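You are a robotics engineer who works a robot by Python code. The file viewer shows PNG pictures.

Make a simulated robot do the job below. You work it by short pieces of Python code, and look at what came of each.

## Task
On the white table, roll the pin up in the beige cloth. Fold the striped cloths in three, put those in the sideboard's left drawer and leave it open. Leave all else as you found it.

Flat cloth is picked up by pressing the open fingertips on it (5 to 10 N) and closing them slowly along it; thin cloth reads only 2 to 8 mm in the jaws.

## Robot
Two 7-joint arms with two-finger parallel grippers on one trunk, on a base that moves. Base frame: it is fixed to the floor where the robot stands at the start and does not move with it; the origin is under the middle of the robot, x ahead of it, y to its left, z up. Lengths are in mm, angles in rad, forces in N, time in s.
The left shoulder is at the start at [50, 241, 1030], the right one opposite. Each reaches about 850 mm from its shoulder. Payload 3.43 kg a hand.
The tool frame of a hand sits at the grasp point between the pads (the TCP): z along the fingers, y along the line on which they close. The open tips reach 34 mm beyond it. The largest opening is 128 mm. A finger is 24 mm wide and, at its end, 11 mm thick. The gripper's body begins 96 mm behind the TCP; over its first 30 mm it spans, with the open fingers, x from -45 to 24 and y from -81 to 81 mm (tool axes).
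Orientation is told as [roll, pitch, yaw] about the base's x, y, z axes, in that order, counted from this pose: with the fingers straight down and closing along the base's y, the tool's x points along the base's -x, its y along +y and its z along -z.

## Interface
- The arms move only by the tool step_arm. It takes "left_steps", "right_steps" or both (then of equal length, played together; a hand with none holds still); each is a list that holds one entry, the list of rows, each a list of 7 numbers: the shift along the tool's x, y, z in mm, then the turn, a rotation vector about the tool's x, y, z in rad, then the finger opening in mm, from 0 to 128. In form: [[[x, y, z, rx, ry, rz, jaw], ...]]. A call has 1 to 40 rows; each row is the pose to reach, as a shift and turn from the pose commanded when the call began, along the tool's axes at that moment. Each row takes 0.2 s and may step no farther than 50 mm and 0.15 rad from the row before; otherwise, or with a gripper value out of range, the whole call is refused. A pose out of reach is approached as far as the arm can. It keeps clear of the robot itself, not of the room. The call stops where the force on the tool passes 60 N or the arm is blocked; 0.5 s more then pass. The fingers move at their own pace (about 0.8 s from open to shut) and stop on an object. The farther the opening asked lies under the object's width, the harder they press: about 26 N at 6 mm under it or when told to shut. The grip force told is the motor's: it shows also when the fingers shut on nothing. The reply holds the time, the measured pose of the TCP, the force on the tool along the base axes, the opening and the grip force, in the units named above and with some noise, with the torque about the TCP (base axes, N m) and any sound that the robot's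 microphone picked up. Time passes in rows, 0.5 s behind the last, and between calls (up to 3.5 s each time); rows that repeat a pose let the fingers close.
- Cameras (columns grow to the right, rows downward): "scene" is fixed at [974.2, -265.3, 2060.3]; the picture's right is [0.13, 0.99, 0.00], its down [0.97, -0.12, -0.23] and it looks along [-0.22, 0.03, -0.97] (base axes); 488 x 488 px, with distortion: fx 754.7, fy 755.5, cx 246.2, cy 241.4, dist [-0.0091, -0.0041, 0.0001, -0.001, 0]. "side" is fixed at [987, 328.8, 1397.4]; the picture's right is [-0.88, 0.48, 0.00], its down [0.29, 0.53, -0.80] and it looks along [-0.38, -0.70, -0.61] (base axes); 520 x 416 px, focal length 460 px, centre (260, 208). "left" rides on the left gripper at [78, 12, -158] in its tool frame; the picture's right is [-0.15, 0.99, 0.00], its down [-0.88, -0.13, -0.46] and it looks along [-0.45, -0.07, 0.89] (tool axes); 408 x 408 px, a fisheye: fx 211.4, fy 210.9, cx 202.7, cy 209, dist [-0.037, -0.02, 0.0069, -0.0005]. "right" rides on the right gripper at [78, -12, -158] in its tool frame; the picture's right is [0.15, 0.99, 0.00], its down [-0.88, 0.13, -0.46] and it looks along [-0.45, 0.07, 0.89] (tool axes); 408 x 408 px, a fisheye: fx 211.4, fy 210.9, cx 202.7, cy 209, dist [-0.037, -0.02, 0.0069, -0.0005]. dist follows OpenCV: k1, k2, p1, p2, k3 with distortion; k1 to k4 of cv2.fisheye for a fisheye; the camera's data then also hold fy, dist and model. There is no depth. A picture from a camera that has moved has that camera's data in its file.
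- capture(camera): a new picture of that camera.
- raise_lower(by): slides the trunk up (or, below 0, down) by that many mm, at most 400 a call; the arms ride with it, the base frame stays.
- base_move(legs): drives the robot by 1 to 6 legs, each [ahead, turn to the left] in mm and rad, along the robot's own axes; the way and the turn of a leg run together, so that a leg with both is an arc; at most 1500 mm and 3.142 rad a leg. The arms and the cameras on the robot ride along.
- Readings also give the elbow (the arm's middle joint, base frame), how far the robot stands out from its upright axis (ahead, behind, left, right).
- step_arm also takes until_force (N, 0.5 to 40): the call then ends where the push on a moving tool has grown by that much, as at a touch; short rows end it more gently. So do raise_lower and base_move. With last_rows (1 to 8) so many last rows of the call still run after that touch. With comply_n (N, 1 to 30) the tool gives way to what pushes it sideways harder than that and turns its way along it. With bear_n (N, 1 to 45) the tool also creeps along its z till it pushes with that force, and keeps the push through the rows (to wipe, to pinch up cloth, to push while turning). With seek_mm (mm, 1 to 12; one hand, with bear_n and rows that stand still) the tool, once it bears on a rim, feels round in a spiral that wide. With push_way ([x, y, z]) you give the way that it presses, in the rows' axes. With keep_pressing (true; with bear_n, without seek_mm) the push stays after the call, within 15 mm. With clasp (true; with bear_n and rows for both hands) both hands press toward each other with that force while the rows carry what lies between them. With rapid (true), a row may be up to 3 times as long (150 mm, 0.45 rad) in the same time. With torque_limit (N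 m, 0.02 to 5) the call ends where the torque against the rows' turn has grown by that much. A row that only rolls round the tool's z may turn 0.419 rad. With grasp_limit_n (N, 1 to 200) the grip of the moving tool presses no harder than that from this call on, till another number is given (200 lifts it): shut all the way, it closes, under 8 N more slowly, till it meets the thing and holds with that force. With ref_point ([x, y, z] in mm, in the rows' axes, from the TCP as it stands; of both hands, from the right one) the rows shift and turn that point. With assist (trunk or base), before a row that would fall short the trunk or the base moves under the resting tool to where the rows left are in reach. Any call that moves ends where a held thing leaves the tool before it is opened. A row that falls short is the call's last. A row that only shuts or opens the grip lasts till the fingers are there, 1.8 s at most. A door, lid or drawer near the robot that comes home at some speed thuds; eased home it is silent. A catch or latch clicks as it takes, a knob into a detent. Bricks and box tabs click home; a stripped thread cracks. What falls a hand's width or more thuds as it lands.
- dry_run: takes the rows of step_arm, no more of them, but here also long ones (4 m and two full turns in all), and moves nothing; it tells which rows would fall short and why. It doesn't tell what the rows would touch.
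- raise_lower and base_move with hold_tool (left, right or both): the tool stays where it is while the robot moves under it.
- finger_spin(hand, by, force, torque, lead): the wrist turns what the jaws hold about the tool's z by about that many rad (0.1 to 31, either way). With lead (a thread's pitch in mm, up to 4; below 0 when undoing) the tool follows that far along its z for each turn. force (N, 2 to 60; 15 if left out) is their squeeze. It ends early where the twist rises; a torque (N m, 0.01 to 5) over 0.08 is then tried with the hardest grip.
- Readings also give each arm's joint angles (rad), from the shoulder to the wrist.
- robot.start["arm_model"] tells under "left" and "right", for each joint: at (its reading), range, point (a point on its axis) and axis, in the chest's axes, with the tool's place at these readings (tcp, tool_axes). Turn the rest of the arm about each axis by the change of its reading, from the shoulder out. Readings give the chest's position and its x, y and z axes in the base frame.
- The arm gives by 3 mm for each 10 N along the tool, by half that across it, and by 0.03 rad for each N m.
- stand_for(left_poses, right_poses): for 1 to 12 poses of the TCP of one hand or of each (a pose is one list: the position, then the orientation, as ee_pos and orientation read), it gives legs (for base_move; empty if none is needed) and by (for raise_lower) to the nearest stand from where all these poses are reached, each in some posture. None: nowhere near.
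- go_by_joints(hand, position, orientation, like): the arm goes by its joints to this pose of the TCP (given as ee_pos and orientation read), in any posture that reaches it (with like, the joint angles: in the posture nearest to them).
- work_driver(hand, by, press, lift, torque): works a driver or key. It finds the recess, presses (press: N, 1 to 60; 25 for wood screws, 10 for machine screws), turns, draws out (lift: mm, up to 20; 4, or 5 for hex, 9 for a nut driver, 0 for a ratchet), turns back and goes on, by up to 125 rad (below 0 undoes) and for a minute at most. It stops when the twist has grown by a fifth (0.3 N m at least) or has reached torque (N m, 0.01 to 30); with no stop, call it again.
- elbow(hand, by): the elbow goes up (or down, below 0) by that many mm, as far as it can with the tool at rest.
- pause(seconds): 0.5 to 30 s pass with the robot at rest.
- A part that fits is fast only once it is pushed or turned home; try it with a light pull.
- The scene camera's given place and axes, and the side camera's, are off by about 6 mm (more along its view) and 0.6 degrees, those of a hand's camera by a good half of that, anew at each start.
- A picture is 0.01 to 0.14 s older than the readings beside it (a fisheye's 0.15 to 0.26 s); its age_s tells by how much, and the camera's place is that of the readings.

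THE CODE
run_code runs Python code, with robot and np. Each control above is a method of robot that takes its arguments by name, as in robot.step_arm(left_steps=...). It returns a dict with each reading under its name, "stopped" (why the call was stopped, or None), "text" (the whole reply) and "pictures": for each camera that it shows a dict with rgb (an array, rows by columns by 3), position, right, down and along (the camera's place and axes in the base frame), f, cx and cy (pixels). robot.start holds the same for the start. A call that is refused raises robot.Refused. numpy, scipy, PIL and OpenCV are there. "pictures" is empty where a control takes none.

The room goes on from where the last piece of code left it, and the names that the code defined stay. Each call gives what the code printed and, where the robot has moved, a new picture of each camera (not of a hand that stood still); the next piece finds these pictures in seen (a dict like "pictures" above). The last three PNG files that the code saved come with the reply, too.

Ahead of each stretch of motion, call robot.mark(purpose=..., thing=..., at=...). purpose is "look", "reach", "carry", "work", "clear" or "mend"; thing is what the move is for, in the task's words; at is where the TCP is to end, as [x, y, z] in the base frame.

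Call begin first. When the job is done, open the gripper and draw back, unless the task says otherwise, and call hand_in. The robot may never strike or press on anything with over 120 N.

Request:
begin()

```text
The code runs in /workdir/runs/start0.
clock: 0.0
left_ee_pos: [505.6, 50.0, 972.8]
left_orientation: [0.0, 0.0, 0.0]
left_force: [0.0, 0.0, 0.0]
left_ft_torque: [0.0, 0.0, 0.0]
left_width: 128.0
left_grasp_force: 0.2
left_joint angles: [2.007, 0.216, -1.674, 1.204, -1.169, 1.716, -2.147]
left_elbow: [329.0, 288.0, 1158.0]
right_ee_pos: [369.4, -444.1, 941.5]
right_orientation: [0.0, 0.0, 0.0]
right_force: [0.0, 0.0, 0.0]
right_ft_torque: [0.0, 0.0, 0.0]
right_width: 128.0
right_grasp_force: 0.1
right_joint angles: [-0.091, 1.972, 0.265, 1.819, 1.998, -1.623, 0.332]
right_elbow: [81.0, -524.0, 1153.0]
trunk travel left (down, up): [-201.0, 200.0]
robot x, y, heading: [3.1, -1.6, -0.002]
stands out: [550.0, 280.0, 350.0, 590.0]
chest position: [-0.0, -0.0, 1029.8]
chest axes: [[1.0, 0.0, 0.0], [0.0, 1.0, 0.0], [0.0, 0.0, 1.0]]
at 0 s; pictures: scene, right, left, side
```

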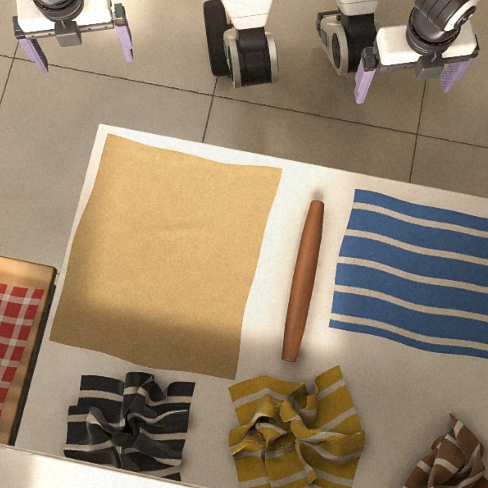

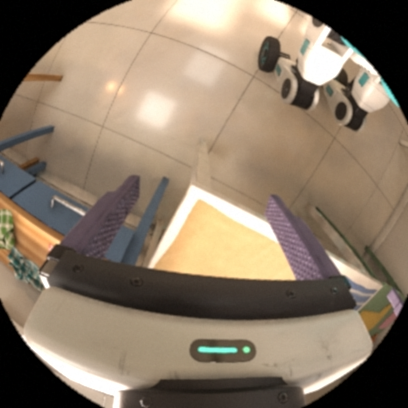

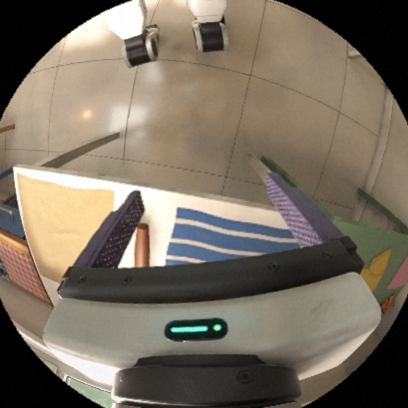

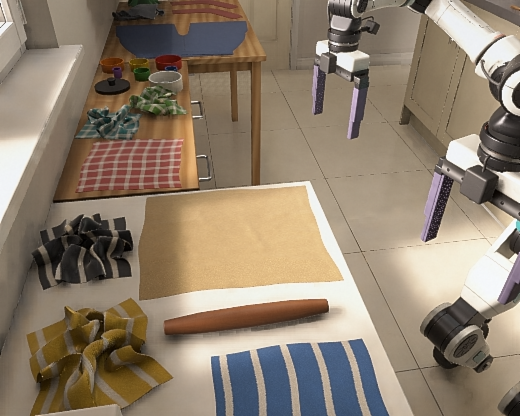

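```python
from PIL import Image
import cv2, json
st=robot.start
print(st.keys())
for k,p in st['pictures'].items():
    print(k,{kk:(vv if kk!='rgb' else vv.shape) for kk,vv in p.items()})
print(st['arm_model'])
def save(p,name,s=2,box=None):
    im=Image.fromarray(p['rgb'] if isinstance(p,dict) else p)
    if box: im=im.crop(box)
    im=im.resize((int(im.width*s),int(im.height*s)),Image.LANCZOS); im.save(name)
save(st['pictures']['scene'],'a.png',2.5)
save(st['pictures']['side'],'b.png',2.5)
save(st['pictures']['left'],'c.png',3)
```

```text
dict_keys(['stopped', 'text', 'clock', 'left_ee_pos', 'left_orientation', 'left_force', 'left_ft_torque', 'left_width', 'left_grasp_force', 'left_joint angles', 'left_elbow', 'right_ee_pos', 'right_orientation', 'right_force', 'right_ft_torque', 'right_width', 'right_grasp_force', 'right_joint angles', 'right_elbow', 'trunk travel left (down, up)', 'robot x, y, heading', 'stands out', 'chest position', 'chest axes', 'pictures', 'arm_model'])
scene {'position': array([ 974.2, -265.3, 2060.3]), 'right': array([0.1282, 0.9917, 0.    ]), 'down': array([ 0.966 , -0.1249, -0.2265]), 'along': array([-0.2246,  0.029 , -0.974 ]), 'f': 754.7, 'cx': 246.2, 'cy': 241.4, 'fy': 755.5, 'dist': array([-0.0091, -0.0041,  0.0001, -0.001 ,  0.    ]), 'model': 'radial', 'age_s': 0.097, 'rgb': (488, 488, 3)}
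right {'position': array([ 291. , -455.4, 1099.3]), 'right': array([-0.1459,  0.9893,  0.    ]), 'down': array([0.8796, 0.1296, 0.4578]), 'along': array([ 0.4529,  0.0668, -0.889 ]), 'f': 211.4, 'cx': 202.7, 'cy': 209.0, 'fy': 210.9, 'dist': array([-0.037 , -0.02  ,  0.0069, -0.0005]), 'model': 'fisheye', 'age_s': 0.207, 'rgb': (408, 408, 3)}
left {'position': array([ 427.9,   62.4, 1130.8]), 'right': array([1.469e-01, 9.892e-01, 2.000e-04]), 'down': array([ 0.8794, -0.1307,  0.4578]), 'along': array([ 0.4529, -0.0671, -0.889 ]), 'f': 211.4, 'cx': 202.7, 'cy': 209.0, 'fy': 210.9, 'dist': array([-0.037 , -0.02  ,  0.0069, -0.0005]), 'model': 'fisheye', 'age_s': 0.206, 'rgb': (408, 408, 3)}
side {'position': array([ 987. ,  328.8, 1397.4]), 'right': array([-0.8776,  0.4795,  0.    ]), 'down': array([ 0.2908,  0.5323, -0.795 ]), 'along': array([-0.3812, -0.6977, -0.6066]), 'f': 459.8, 'cx': 260.0, 'cy': 208.0, 'age_s': 0.121, 'rgb': (416, 520, 3)}
{'left': {'at': [2.00678, 0.21572, -1.67412, 1.20375, -1.16955, 1.71583, -2.14641], 'range': [[-1.15192, 2.96706], [-0.40143, 2.56563], [-2.56563, 2.56563], [0.03491, 2.51327], [-2.86234, 2.86234], [-2.00713, 2.00713], [-3.00197, 3.00197]], 'point': [[50.0, 176.7, 0.0], [50.0, 241.1, 0.0], [132.3, 261.1, 38.4], [329.2, 288.1, 127.8], [395.7, 219.3, 149.4], [505.6, 50.0, 179.0], [505.6, 50.0, 124.0]], 'axis': [[0.0, -1.0, 0.0], [-0.4224, 0.0, 0.9064], [-0.8854, -0.214, -0.4126], [0.4001, 0.1007, -0.9109], [-0.5385, 0.8301, -0.1447], [0.839, 0.5442, -0.0001], [0.0, 0.0001, 1.0]], 'slides': [False, False, False, False, False, False, False], 'tcp': [505.6, 50.0, -57.0], 'tool_axes': [[-1.0, 0.0002, 0.0], [0.0002, 1.0, -0.0001], [0.0, -0.0001, -1.0]]}, 'right': {'at': [-0.09111, 1.97187, 0.26564, 1.81898, 1.9991, -1.62333, 0.33214], 'range':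 [[-1.15192, 2.96706], [-0.40143, 2.56563], [-2.56563, 2.56563], [0.03491, 2.51327], [-2.86234, 2.86234], [-2.00713, 2.00713], [-3.00197, 3.00197]], 'point': [[50.0, -176.8, 0.0], [50.0, -241.2, 0.0], [53.3, -326.8, 36.2], [80.7, -524.5, 123.6], [176.8, -510.6, 136.9], [369.4, -444.2, 147.7], [369.4, -444.2, 92.7]], 'axis': [[0.0, -1.0, 0.0], [-0.9959, 0.0, 0.091], [0.0355, -0.9206, 0.3888], [-0.1806, 0.3768, 0.9085], [0.9441, 0.3255, 0.0526], [0.3259, -0.9454, -0.0003], [-0.0001, 0.0003, -1.0]], 'slides': [False, False, False, False, False, False, False], 'tcp': [369.4, -444.1, -88.3], 'tool_axes': [[-1.0, 0.0001, 0.0001], [0.0001, 1.0, 0.0003], [-0.0001, 0.0003, -1.0]]}}
at 0 s; pictures: a.png, b.png, c.png
```

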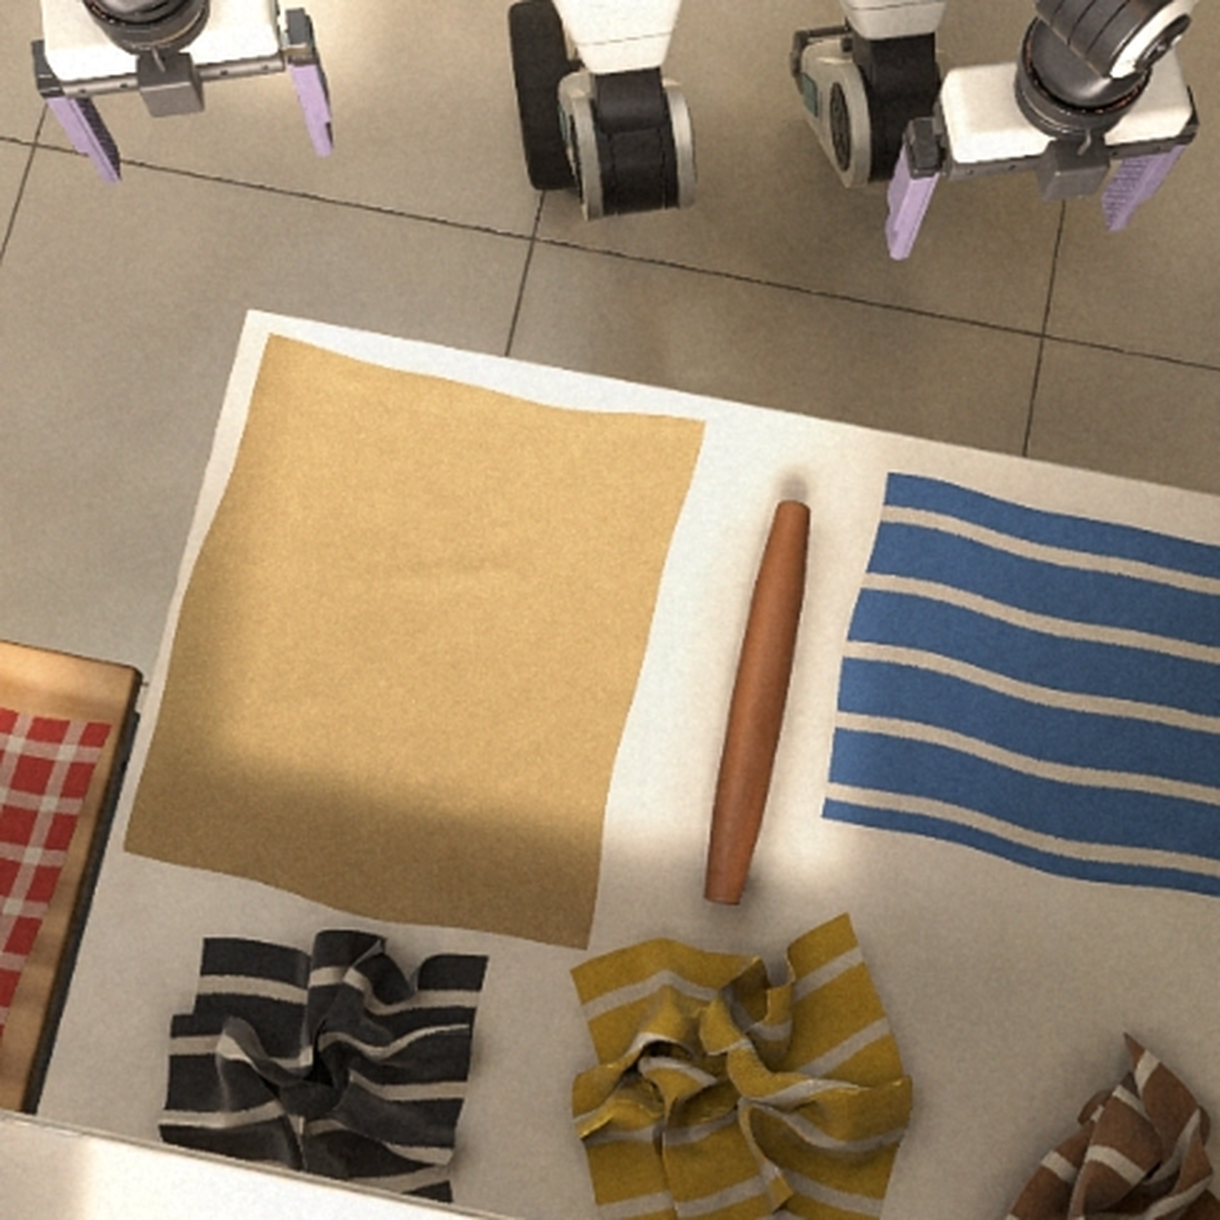

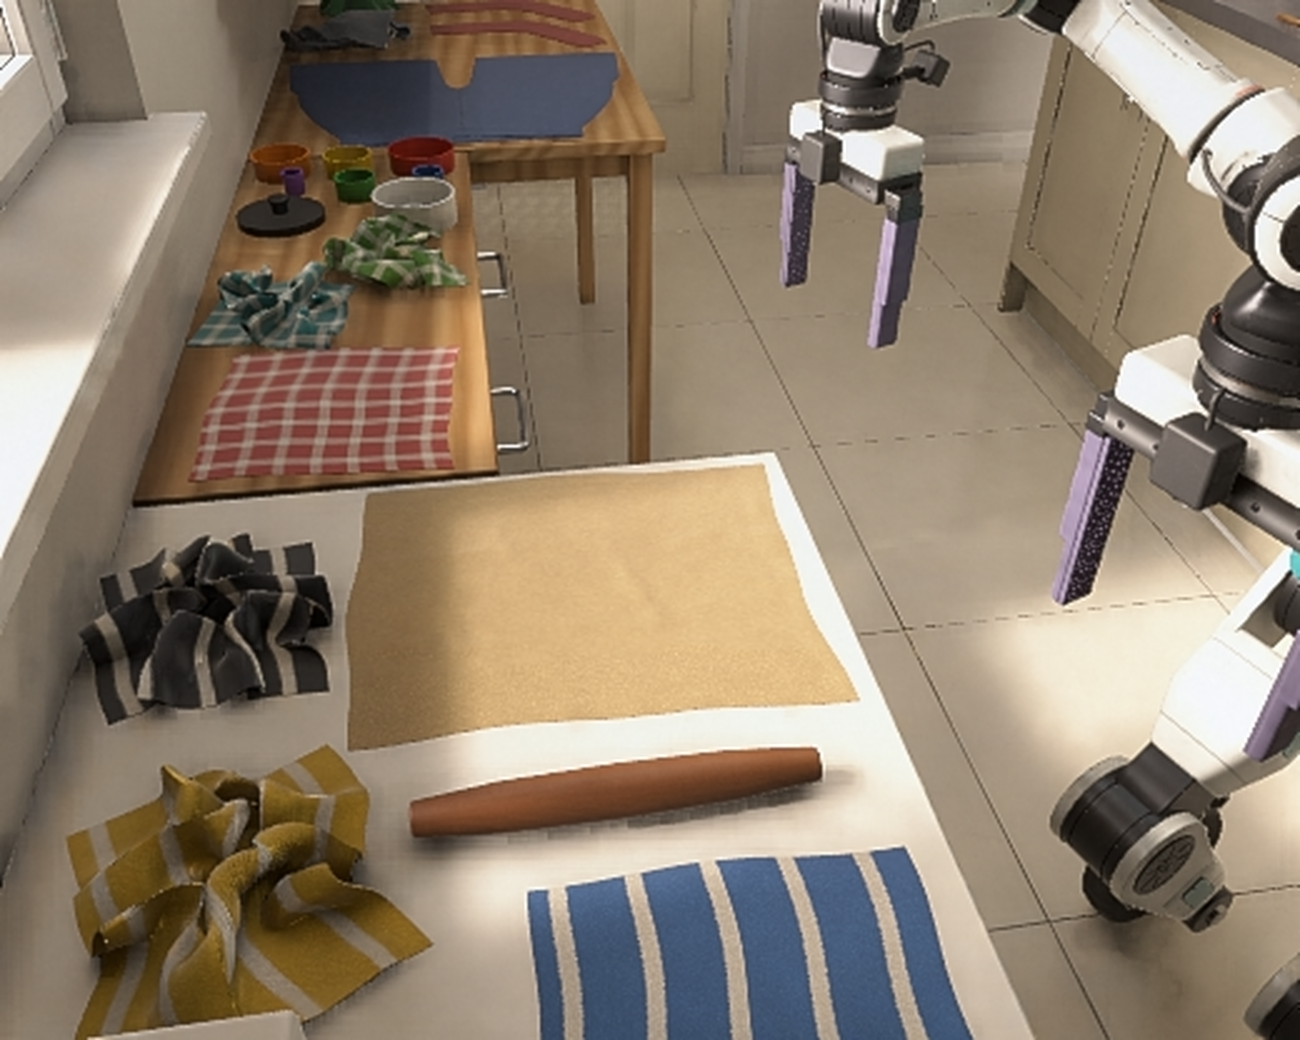

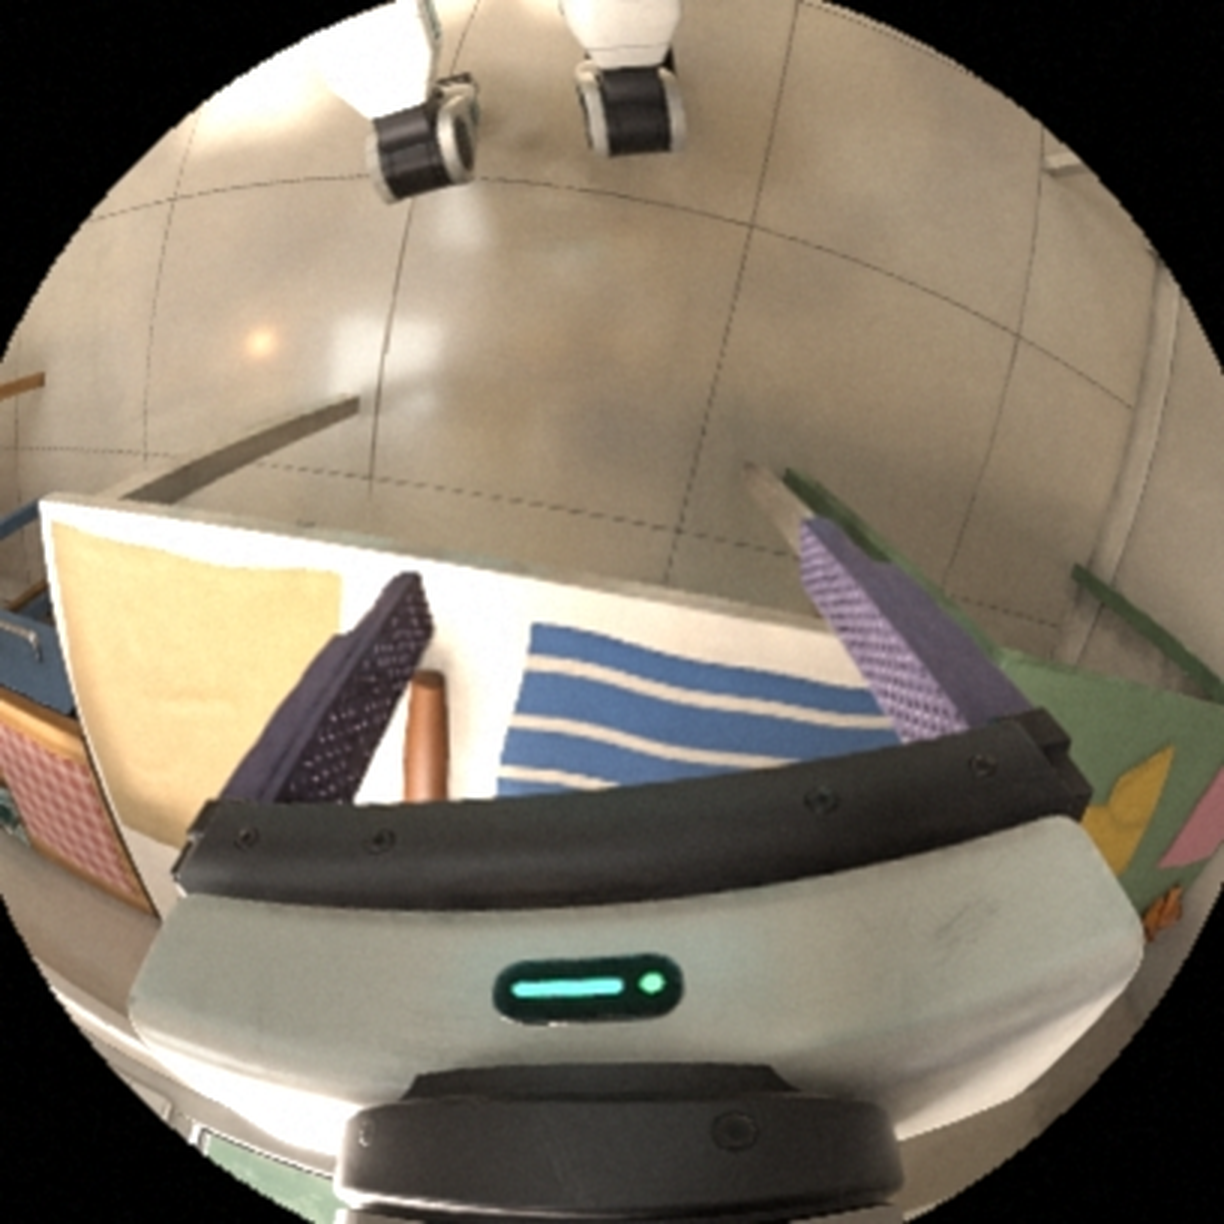

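```python
from scipy.spatial.transform import Rotation as Rot
def ray(p,u,v):
    f=p['f'];fy=p.get('fy',f)
    K=np.array([[f,0,p['cx']],[0,fy,p['cy']],[0,0,1.]])
    pt=np.array([[[u,v]]],float)
    m=p.get('model')
    if m=='fisheye':
        xd=(u-p['cx'])/f; yd=(v-p['cy'])/fy; td=np.hypot(xd,yd); k=p['dist']; t=td
        for i in range(30):
            t=td/(1+k[0]*t**2+k[1]*t**4+k[2]*t**6+k[3]*t**8)
        d=np.array([np.sin(t)*xd/max(td,1e-9),np.sin(t)*yd/max(td,1e-9),np.cos(t)])
    elif m=='radial':
        x,y=cv2.undistortPoints(pt,K,np.array(p['dist'],float))[0,0]; d=np.array([x,y,1])
    else: d=np.array([(u-p['cx'])/f,(v-p['cy'])/fy,1])
    d=d[0]*p['right']+d[1]*p['down']+d[2]*p['along']
    return np.array(p['position'],float),d/np.linalg.norm(d)
def onz(p,u,v,z):
    o,d=ray(p,u,v); return o+d*(z-o[2])/d[2]
def proj(p,P):
    P=np.asarray(P,float); sh=P.shape[:-1]; Q=P.reshape(-1,3)-p['position']
    X=Q@p['right'];Y=Q@p['down'];Z=Q@p['along']
    f=p['f'];fy=p.get('fy',f);m=p.get('model')
    if m=='fisheye':
        r=np.hypot(X,Y);t=np.arctan2(r,Z);k=p['dist'];td=t*(1+k[0]*t**2+k[1]*t**4+k[2]*t**6+k[3]*t**8)
        x=td*X/np.maximum(r,1e-9);y=td*Y/np.maximum(r,1e-9)
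    else:
        x=X/Z;y=Y/Z
        if m=='radial':
            k=p['dist'];r2=x*x+y*y;c=1+k[0]*r2+k[1]*r2**2+k[4]*r2**3
            x,y=x*c+2*k[2]*x*y+k[3]*(r2+2*x*x),y*c+k[2]*(r2+2*y*y)+2*k[3]*x*y
    return np.stack([f*x+p['cx'],fy*y+p['cy']],-1).reshape(sh+(2,))
def tri(*obs):
    A=np.zeros((3,3));b=np.zeros(3);rs=[]
    for p,u,v in obs:
        o,d=ray(p,u,v);M=np.eye(3)-np.outer(d,d);A+=M;b+=M@o;rs.append((o,M))
    X=np.linalg.solve(A,b)
    return X.round(1),[round(float(np.linalg.norm(M@(X-o))),1) for o,M in rs]
P0=st['pictures'];sc=P0['scene'];sd=P0['side']
def s25(a): return (a+0.5)/2.5-0.5
pairs={'table corner':((247,310),(774,453)),'beige NR':((270,334),(764,465)),'beige NL':((705,421),(858,700)),'beige FL':((588,949),(349,750)),'beige FR':((124,851),(367,493)),
'blue NR':((889,472),(905,848)),'blue FR':((822,817),(528,891)),'pin near':((794,507),(822,763)),'pin far':((722,900),(412,818)),'sideb':((139,668),(497,472)),'red':((110,724),(452,468)),'yel':((848,912),(432,943)),'yel2':((570,970),(329,745)),'blk':((487,955),(328,692))}
for k,(a,b) in pairs.items():
    print(k,tri((sc,s25(a[0]),s25(a[1])),(sd,s25(b[0]),s25(b[1]))))
save(P0['right'],'c.png',3)
```

```text
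table corner (array([ 408.6, -469.9,  737.7]), [1.7, 1.7])
beige NR (array([ 430.8, -454.3,  739.6]), [1.5, 1.5])
beige NL (array([ 543.1, -144.3,  742.9]), [1.1, 1.1])
beige FL (array([ 909.1, -276.4,  752. ]), [0.4, 0.4])
beige FR (array([ 799.7, -586.6,  748.7]), [2.2, 2.2])
blue NR (array([599. , -16.7, 743.2]), [1.1, 1.1])
blue FR (array([ 841.3, -104. ,  750.7]), [0.4, 0.4])
pin near (array([620.1, -91.4, 765. ]), [1.1, 1.1])
pin far (array([ 890.4, -182.1,  768.3]), [0.8, 0.8])
sideb (array([ 671.9, -568.7,  741.9]), [0.9, 0.9])
red (array([ 710.4, -590.9,  746. ]), [0.8, 0.8])
yel (array([908.9, -96.6, 753.1]), [1.1, 1.1])
yel2 (array([ 920.9, -290.3,  749.7]), [1.0, 1.0])
blk (array([ 904.8, -345.5,  748.1]), [0.3, 0.3])
at 0 s; pictures: c.png
```

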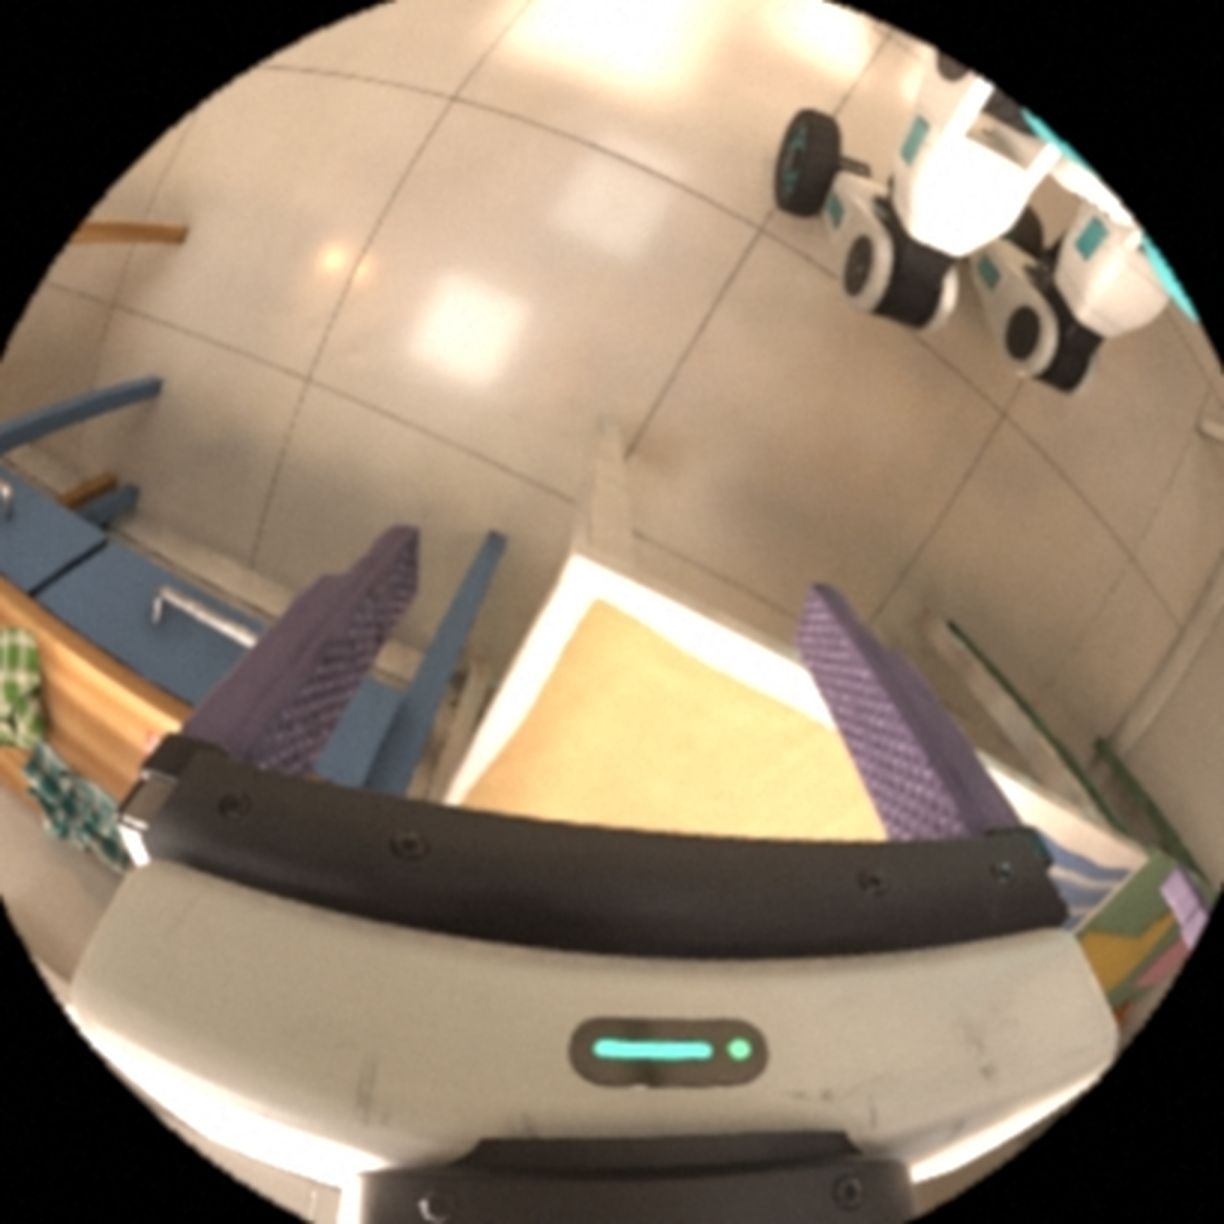

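```python
ZT=745
a=onz(sc,s25(247),s25(310),ZT);b=onz(sc,s25(1219),s25(494),ZT);print(a,b,np.degrees(np.arctan2(*(b-a)[1::-1])))
a2=onz(sd,s25(774),s25(453),ZT);b2=onz(sd,s25(1032),s25(1039),ZT);print(a2,b2,np.degrees(np.arctan2(*(b2-a2)[1::-1])))
TH=np.arctan2(*(b-a)[1::-1])-np.pi/2
print(TH)
# table frame: u = depth (ahead), v = left ; origin = near right corner
O=a[:2].copy()
eu=np.array([np.cos(TH),np.sin(TH)]);ev=np.array([-np.sin(TH),np.cos(TH)])
def T2B(u,v,z=None):
    q=O+u*eu+v*ev
    return q if z is None else np.array([q[0],q[1],z])
def B2T(P):
    P=np.asarray(P,float);d=P[:2]-O
    return np.array([d@eu,d@ev]+([P[2]] if len(P)>2 else []))
def ortho(p,ur=(-100,750),vr=(-150,1100),z=None,s=1.0,grid=100,name=None):
    z=ZT if z is None else z
    us=np.arange(ur[1],ur[0],-1/s);vs=np.arange(vr[1],vr[0],-1/s)
    U,V=np.meshgrid(us,vs,indexing='ij')
    P=np.stack([O[0]+U*eu[0]+V*ev[0],O[1]+U*eu[1]+V*ev[1],np.full_like(U,z)],-1)
    uv=proj(p,P).astype(np.float32)
    front=((P-p['position'])@p['along'])>(-50 if p.get('model')=='fisheye' else 1)
    im=cv2.remap(p['rgb'],uv[...,0],uv[...,1],cv2.INTER_CUBIC); im[~front]=0
    im=np.ascontiguousarray(im)
    if grid:
        ov=im.copy()
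        for u in range(int(np.ceil(ur[0]/grid))*grid,int(ur[1]),grid):
            r=int(round((ur[1]-u)*s));cv2.line(ov,(0,r),(im.shape[1],r),(0,255,255),1)
        for v in range(int(np.ceil(vr[0]/grid))*grid,int(vr[1]),grid):
            c=int(round((vr[1]-v)*s));cv2.line(ov,(c,0),(c,im.shape[0]),(0,255,255),1)
        im=cv2.addWeighted(ov,0.35,im,0.65,0)
        for u in range(int(np.ceil(ur[0]/grid))*grid,int(ur[1]),grid):
            r=int(round((ur[1]-u)*s));cv2.putText(im,'u%d'%u,(2,r-2),0,0.45,(255,0,0),1)
        for v in range(int(np.ceil(vr[0]/grid))*grid,int(vr[1]),grid):
            c=int(round((vr[1]-v)*s));cv2.putText(im,'v%d'%v,(c+2,12),0,0.45,(255,0,0),1)
    if name: Image.fromarray(im).save(name)
    return im
ortho(sc,name='a.png');ortho(sd,vr=(-1100,900),s=0.7,name='b.png');ortho(P0['left'],vr=(-400,1600),ur=(-200,900),s=0.65,name='c.png')
print(B2T([0,0]))
```

```text
[ 413.41519942 -469.31390961  745.        ] [645.55891172 218.99333805 745.        ] 71.36241758430818
[ 413.04931508 -461.03625164  745.        ] [621.14912905 126.87904872 745.        ] 70.50795974400076
-0.32528717776562077
[-541.71905793  312.5830052 ]
at 0 s; pictures: a.png, b.png, c.png
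```

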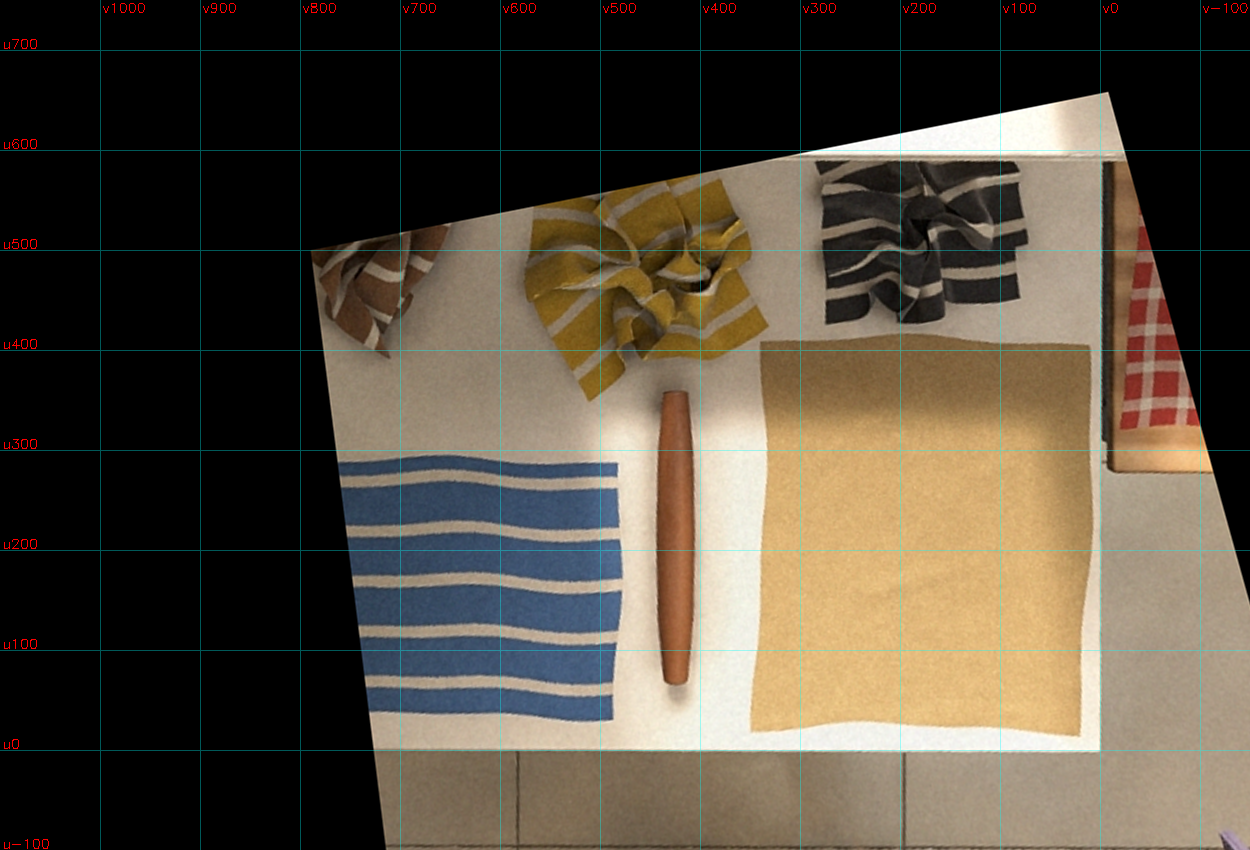

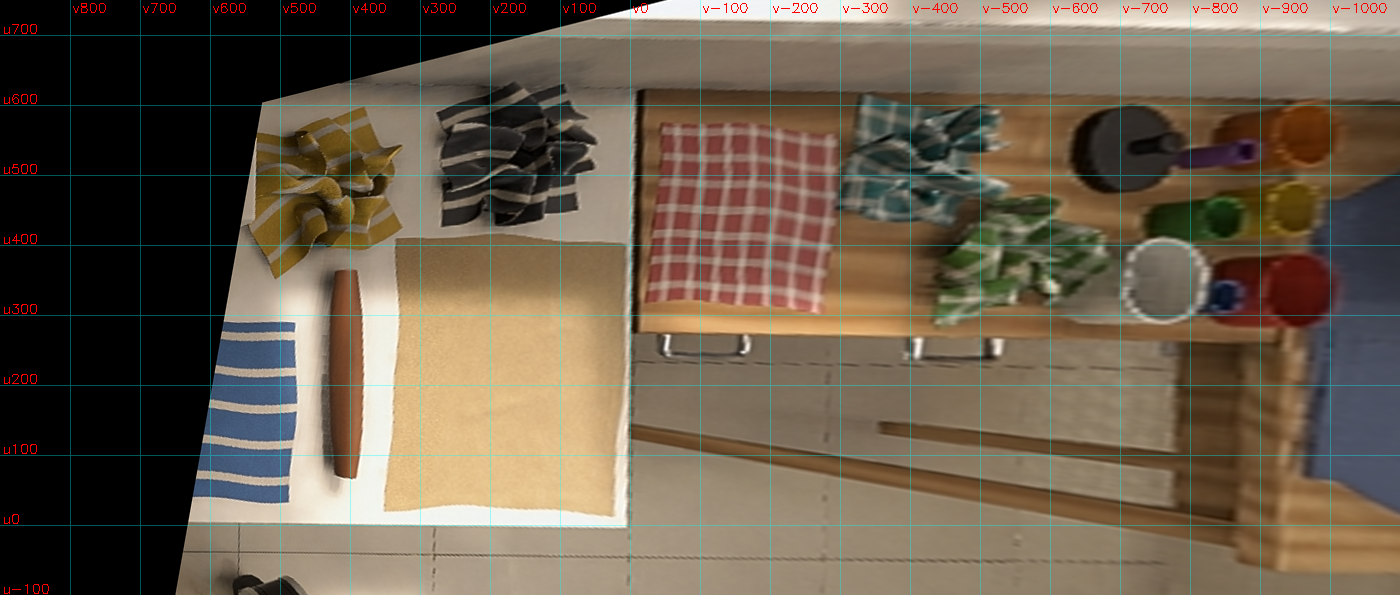

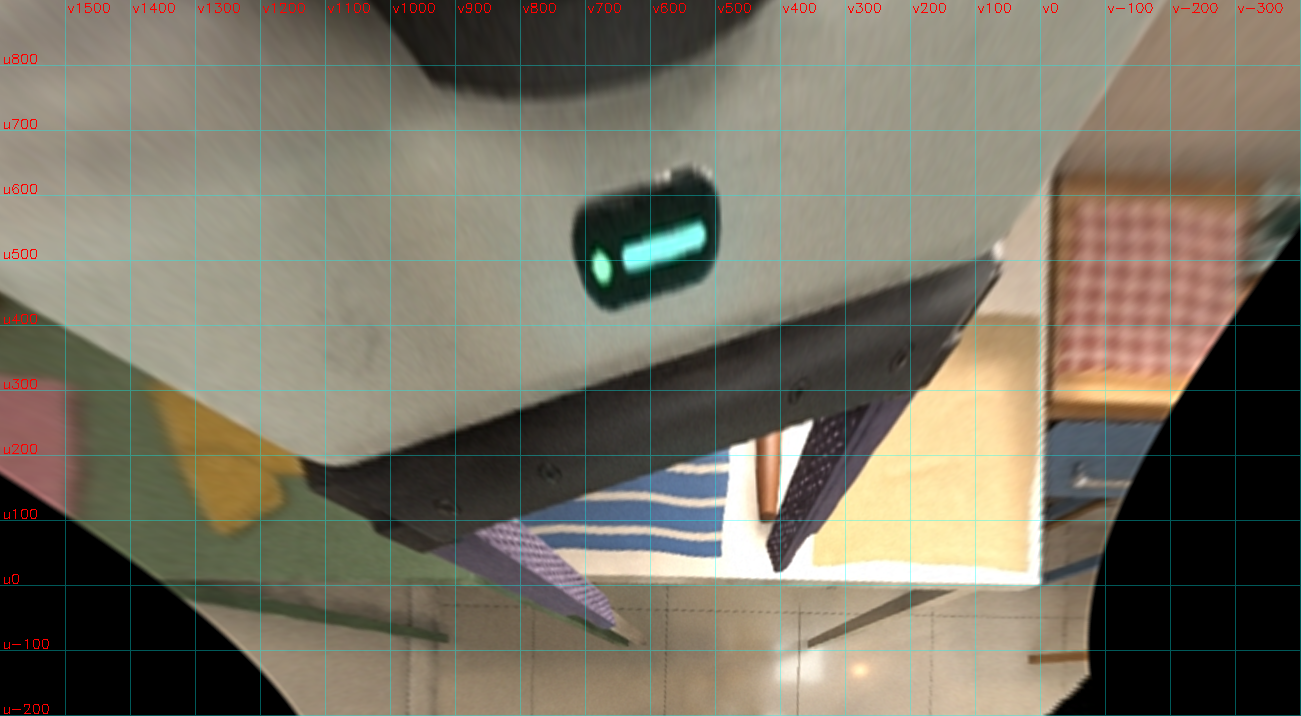

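```python
import time
def s3(a): return (a+0.5)/3-0.5
L0=P0['left'];R0=P0['right']
# right knee (inner cap centre)
print('rknee cap',tri((sd,s25(1170),s25(865)),(L0,s3(455),s3(140))))
print('rknee mid',tri((sc,s25(635),s25(140)),(L0,s3(418),s3(160)),(R0,s3(905),s3(280))))
print('lknee mid',tri((L0,s3(632),s3(115)),(R0,s3(1065),s3(355))))
print('thigh low end',tri((sc,s25(625),s25(70)),(L0,s3(390),s3(112)),(R0,s3(950),s3(245))))
# table leg foot
for nm,p,u,v in [('legR',L0,358,403),('legR',R0,607,425),('legL',L0,752,465),('sideb leg',R0,497,533),('sideb leg2',R0,160,382),('green leg',L0,790,472)]:
    print(nm,B2T(onz(p,s3(u),s3(v),0)).round())
# handle
X=tri((sd,s25(523),s25(390)),(R0,s3(162),s3(593)));print(X,B2T(X[0]))
X=tri((sd,s25(523),s25(446)),(L0,s3(35),s3(632)));print(X,B2T(X[0]))
print('table left corner',B2T(onz(R0,s3(1160),s3(850),ZT)))
save(sd,'a.png',8,(150,80,250,220))
save(R0,'b.png',6,(0,110,200,300))
save(R0,'c.png',6,(230,0,408,190))
```

```text
rknee cap (array([120.7, -81.6, 334.8]), [6.3, 6.3])
rknee mid (array([ 148.8, -130.9,  394.2]), [12.8, 12.6, 2.8])
lknee mid (array([157. , 128.9, 410.5]), [3.1, 3.1])
thigh low end (array([ 111.2, -132.1,  485.1]), [13.7, 8.5, 10.1])
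legR [33. 66.  0.]
legR [33. 48.  0.]
legL [ 37. 811.   0.]
sideb leg [302. -43.   0.]
sideb leg2 [ 294. -871.    0.]
green leg [ 34. 886.   0.]
(array([ 534.9, -836.9,  661.4]), [5.0, 5.0]) [ 232.58751462 -309.48528021  661.4       ]
(array([ 572. , -748.6,  635.2]), [1.0, 1.0]) [ 239.52295815 -213.95936947  635.2       ]
table left corner [  3.10231107 918.43708238 745.        ]
at 0 s; pictures: a.png, b.png, c.png
```

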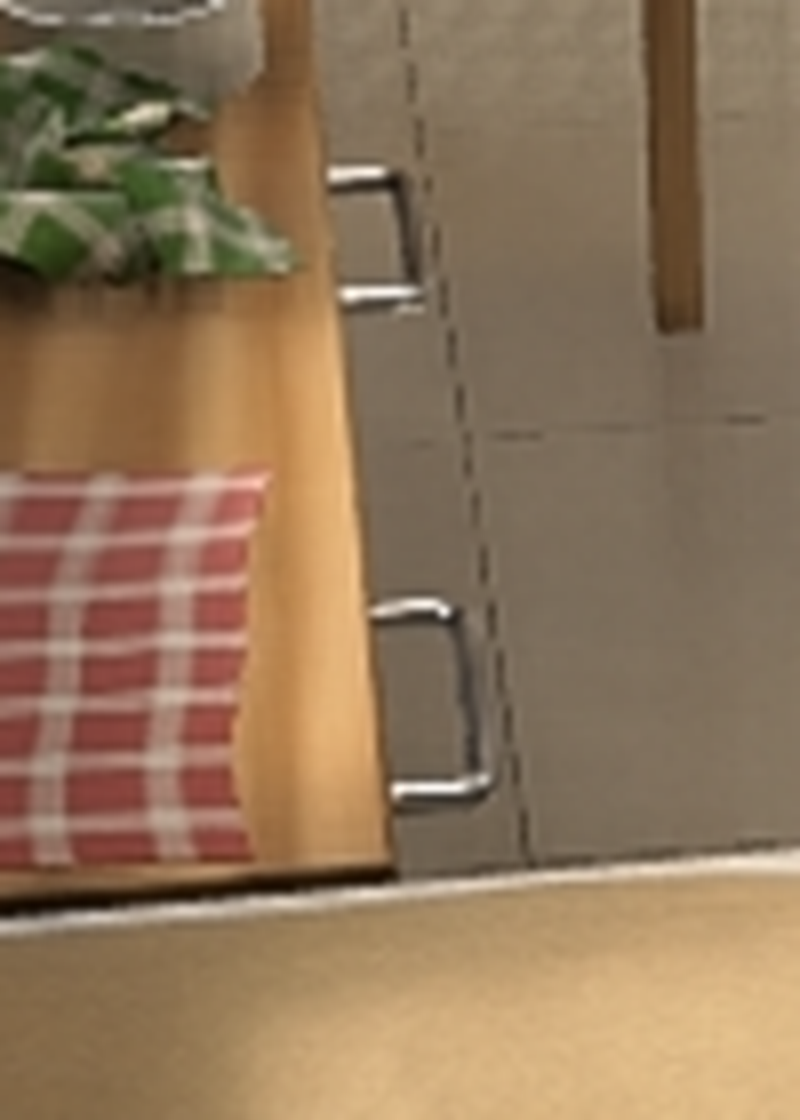

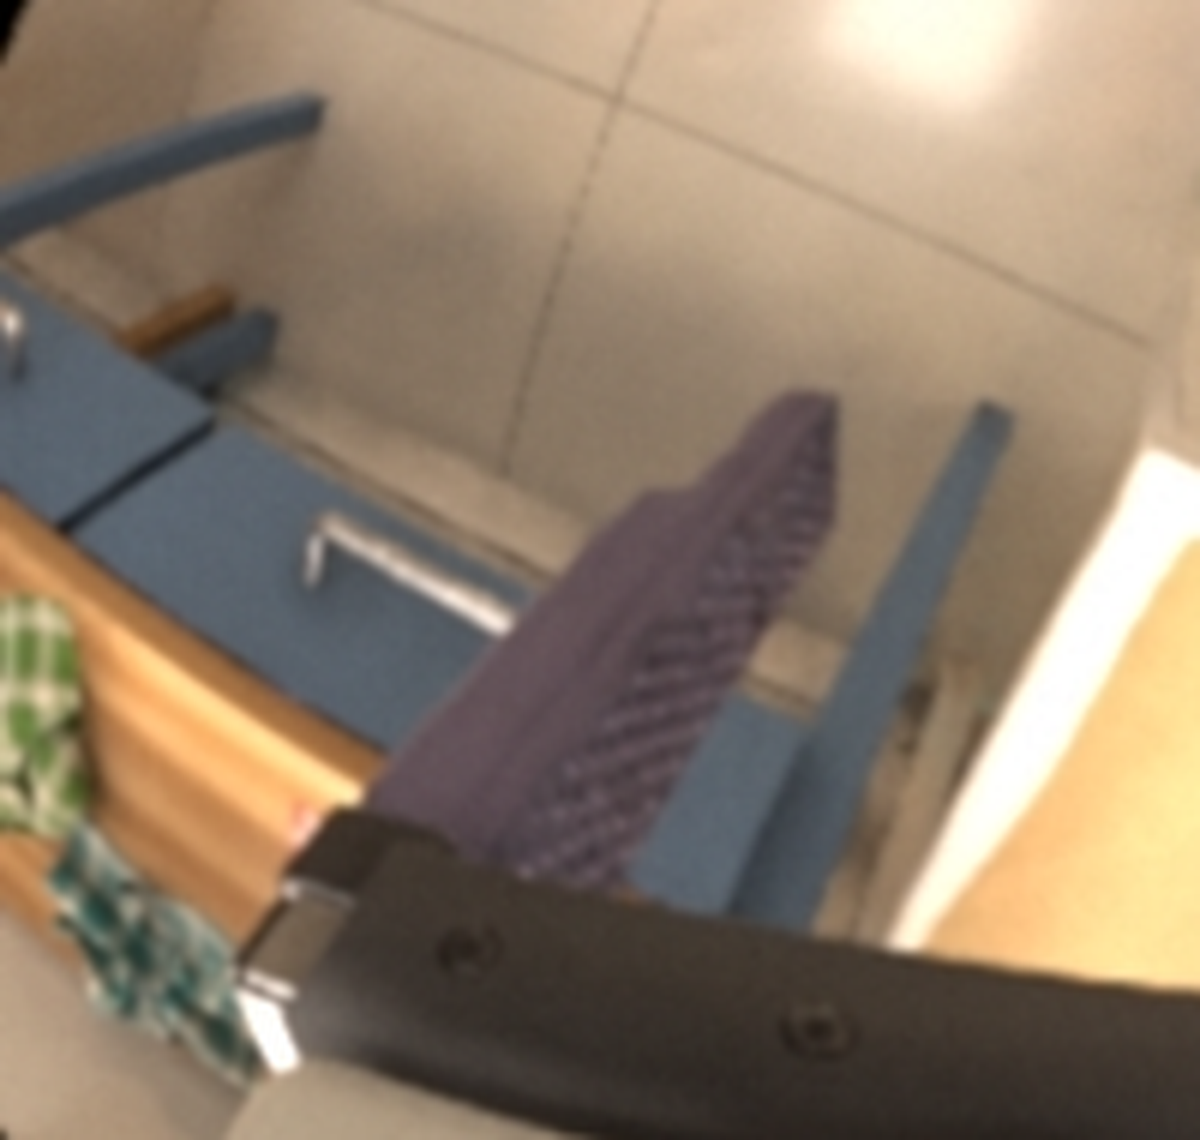

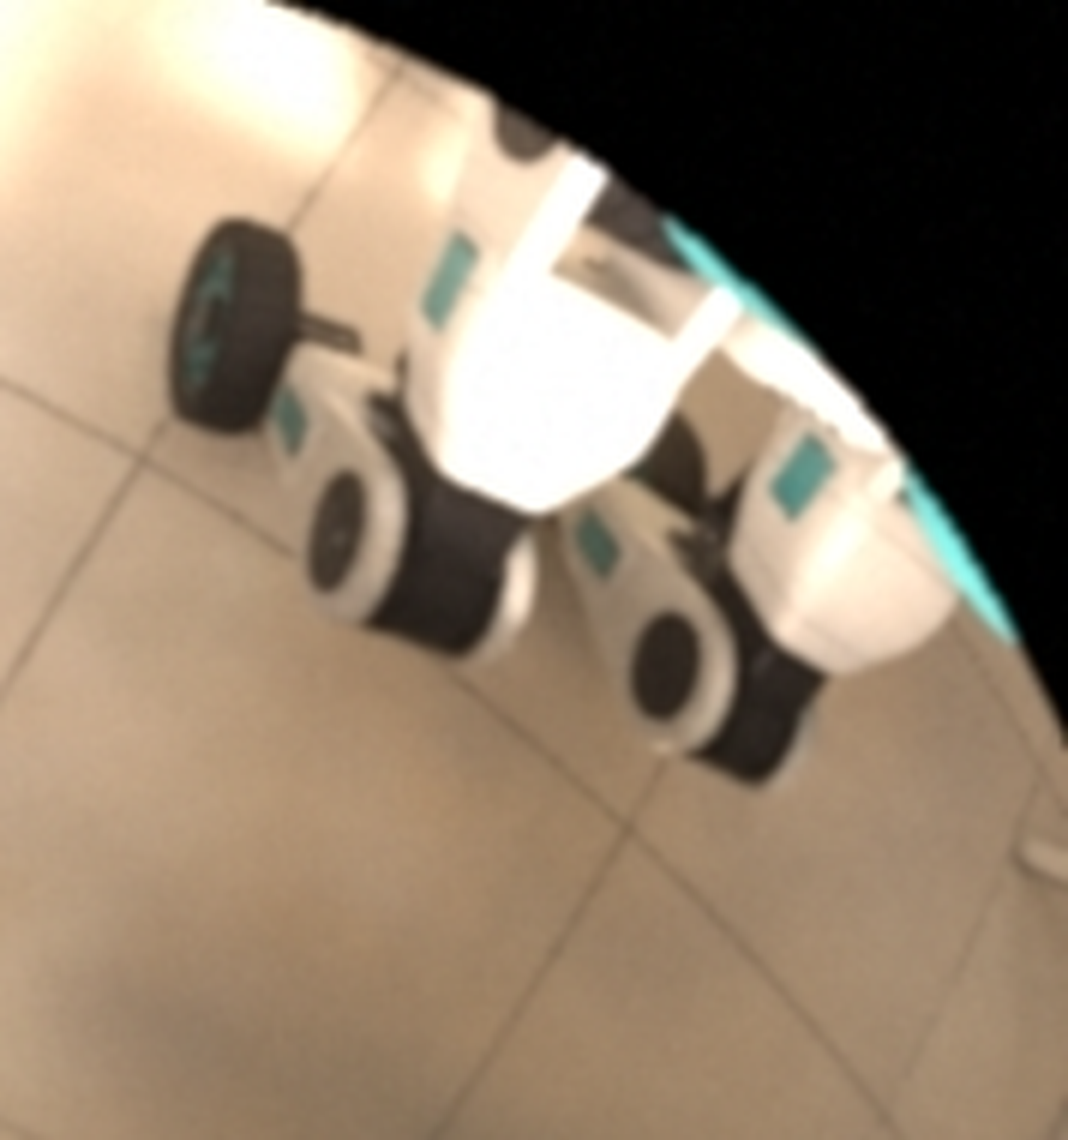

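```python
from scipy.optimize import least_squares
TH=-0.3315
eu=np.array([np.cos(TH),np.sin(TH)]);ev=np.array([-np.sin(TH),np.cos(TH)]);O=np.array([412.0,-466.5])
R_DOWN=np.diag([-1.,1,-1])
def rpy2R(o): return Rot.from_euler('xyz',o).as_matrix()@R_DOWN
def R2rpy(R): return Rot.from_matrix(R@R_DOWN.T).as_euler('xyz')
RT=Rot.from_euler('z',TH).as_matrix()
def ori(yaw=0,fwd=0,left=0):
    # table frame; degrees. fwd>0: fingers point away from robot; left>0: fingers point to the left
    return RT@Rot.from_rotvec(np.radians([left,-fwd,0])).as_matrix()@Rot.from_euler('z',np.radians(yaw)).as_matrix()@R_DOWN
AM=st['arm_model']
def fk(h,q,pts=False):
    m=AM[h];R=np.eye(3);t=np.zeros(3);ps=[]
    for i in range(7):
        a=np.array(m['axis'][i]);a=a/np.linalg.norm(a);p=np.array(m['point'][i])
        ps.append(R@p+t)
        Ri=Rot.from_rotvec(a*(q[i]-m['at'][i])).as_matrix()
        t=R@(p-Ri@p)+t;R=R@Ri
    P=R@np.array(m['tcp'])+t;RR=R@np.array(m['tool_axes']).T
    return (P,RR,np.array(ps)) if pts else (P,RR)
def chest(u,v,hd=0,z=1030):
    return T2B(u,v,z),Rot.from_euler('z',TH+np.radians(hd)).as_matrix()
def ik(h,P,R,q0,ch,w=0.02):
    c,Rc=ch;Pl=Rc.T@(P-c);Rl=Rc.T@R;rg=np.array(AM[h]['range']);q0=np.clip(q0,rg[:,0]+.021,rg[:,1]-.021)
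    def f(q):
        p,r=fk(h,q);return np.r_[(p-Pl)/100,Rot.from_matrix(r@Rl.T).as_rotvec()*3,w*(q-q0)]
    s=least_squares(f,q0,bounds=(rg[:,0]+.02,rg[:,1]-.02));p,r,ps=fk(h,s.x,True)
    return s.x,np.linalg.norm(p-Pl),np.linalg.norm(Rot.from_matrix(r@Rl.T).as_rotvec()),ps[3]
for h in('left','right'):
    p,r,ps=fk(h,AM[h]['at'],True);print(np.linalg.norm(ps[3]-ps[1]),np.linalg.norm(ps[5]-ps[3]))
    for q4 in (0.04,0.3,0.6,2.5):
        q=np.array(AM[h]['at']);q[3]=q4;p,r,ps=fk(h,q,True);print(q4,np.linalg.norm(ps[5]-ps[1]))
o,d=ray(R0,347,42);print([ (o+d*(y-o[1])/d[1]).round() for y in(-170,-100,0,100)])
o,d=ray(R0,395,100);print([ (o+d*(y-o[1])/d[1]).round() for y in(-170,-100,0,100)])
np.set_printoptions(precision=2,suppress=True,linewidth=160)
ch=chest(-400,335)
qR=np.array(AM['right']['at']);qL=np.array(AM['left']['at'])
for nm,P,R in [('pick',T2B(212,425,790),ori(0,30)),('place',T2B(125,183,790),ori(90,0,30)),('flap',T2B(45,95,780),ori(90)),('over',T2B(165,95,800),ori(90)),('palm0',T2B(95,183,810),ori(0,75)),('palm0b',T2B(95,183,810),ori(180,75)),('palm1',T2B(440,183,790),ori(180,75))]:
    r=ik('right',P,R,qR,ch);print(nm,r);qR=r[0]
for nm,P,R in [('pick',T2B(212,425,790),ori(0,0)),('place',T2B(125,183,790),ori(90,0,0)),('flap',T2B(45,275,780),ori(90)),('over',T2B(165,275,800),ori(90)),('palm0',T2B(95,183,810),ori(180,75))]:
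    r=ik('left',P,R,qL,ch);print(nm,r);qL=r[0]
import inspect
print([m for m in dir(robot) if not m.startswith('_')])
```

```text
310.63560645875737 300.71582931398876
0.04 610.7224033001071
0.3 609.1641588035378
0.6 594.6055897189455
2.5 230.44439785779224
310.60962638012364 300.62699479587656
0.04 610.6026679677343
0.3 609.0591373465488
0.6 594.5197749133501
2.5 230.50624953722928
[array([  25., -170.,  716.]), array([ -41., -100.,  622.]), array([-134.,    0.,  488.]), array([-227.,  100.,  354.])]
[array([ 173., -170.,  873.]), array([ 144., -100.,  817.]), array([103.,   0., 738.]), array([ 62., 100., 659.])]
pick (array([-1.13,  2.55,  1.06,  1.94,  1.24, -0.76,  1.46]), np.float64(184.41207620251555), np.float64(0.3268620037026768), array([ 295.28, -400.66,  104.36]))
place (array([-1.12,  2.55,  0.71,  1.48, -0.5 ,  0.84,  1.81]), np.float64(0.060475876462130054), np.float64(0.0002749691062331588), array([ 293.86, -404.33,  101.99]))
flap (array([-0.87,  2.55,  0.56,  1.87, -1.08,  0.94,  2.38]), np.float64(0.01817442053055855), np.float64(9.955496545920397e-05), array([ 261.54, -406.39,  156.34]))
over (array([-1.13,  2.55,  0.88,  1.4 , -1.12,  1.19,  2.18]), np.float64(18.105280145652582), np.float64(0.04464090586659972), array([ 295.51, -402.35,  101.18]))
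palm0 (array([-1.13,  2.55,  0.55,  2.4 , -0.03, -1.42,  2.35]), np.float64(37.98863980443349), np.float64(0.09742369713817145), array([ 294.83, -406.42,   96.11]))
palm0b (array([-0.26, -0.37, -0.19,  2.31, -0.28, -0.76,  2.98]), np.float64(0.04708010905305504), np.float64(0.00023096724354425285), array([  -5.41, -126.98, -283.48]))
palm1 (array([ 1.03, -0.32,  0.6 ,  0.57, -0.51, -0.19,  2.98]), np.float64(0.2366663635240759), np.float64(0.000403767689245094), array([ 313.74, -155.7 , -140.03]))
pick (array([ 1.66,  0.1 , -1.82,  0.75, -1.33,  1.47, -2.51]), np.float64(0.029831338285053594), np.float64(6.685959351744722e-05), array([359.69, 251.61,  21.84]))
place (array([ 1.56, -0.38, -1.57,  0.61, -1.58,  1.53, -0.58]), np.float64(14.5228831950985), np.float64(0.03804790859559638), array([330.29, 107.21,  -2.27]))
flap (array([ 1.56,  0.02, -1.6 ,  1.37, -1.58,  1.54, -0.22]), np.float64(0.025700796940119786), np.float64(6.910401049048638e-05), array([360.34, 228.36,  -4.95]))
over (array([ 1.58, -0.25, -1.58,  0.57, -1.56,  1.58, -0.75]), np.float64(0.07201712234749827), np.float64(0.00019204512400197097), array([345.64, 145.82,   3.74]))
palm0 (array([ 1.47, -0.36, -2.01,  1.49, -2.84,  1.74,  2.05]), np.float64(0.042027314678292974), np.float64(0.00022599566628471657), array([331.61, 115.58, -37.88]))
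['Refused', 'start']
at 0 s; pictures: none, as the robot has not moved
```

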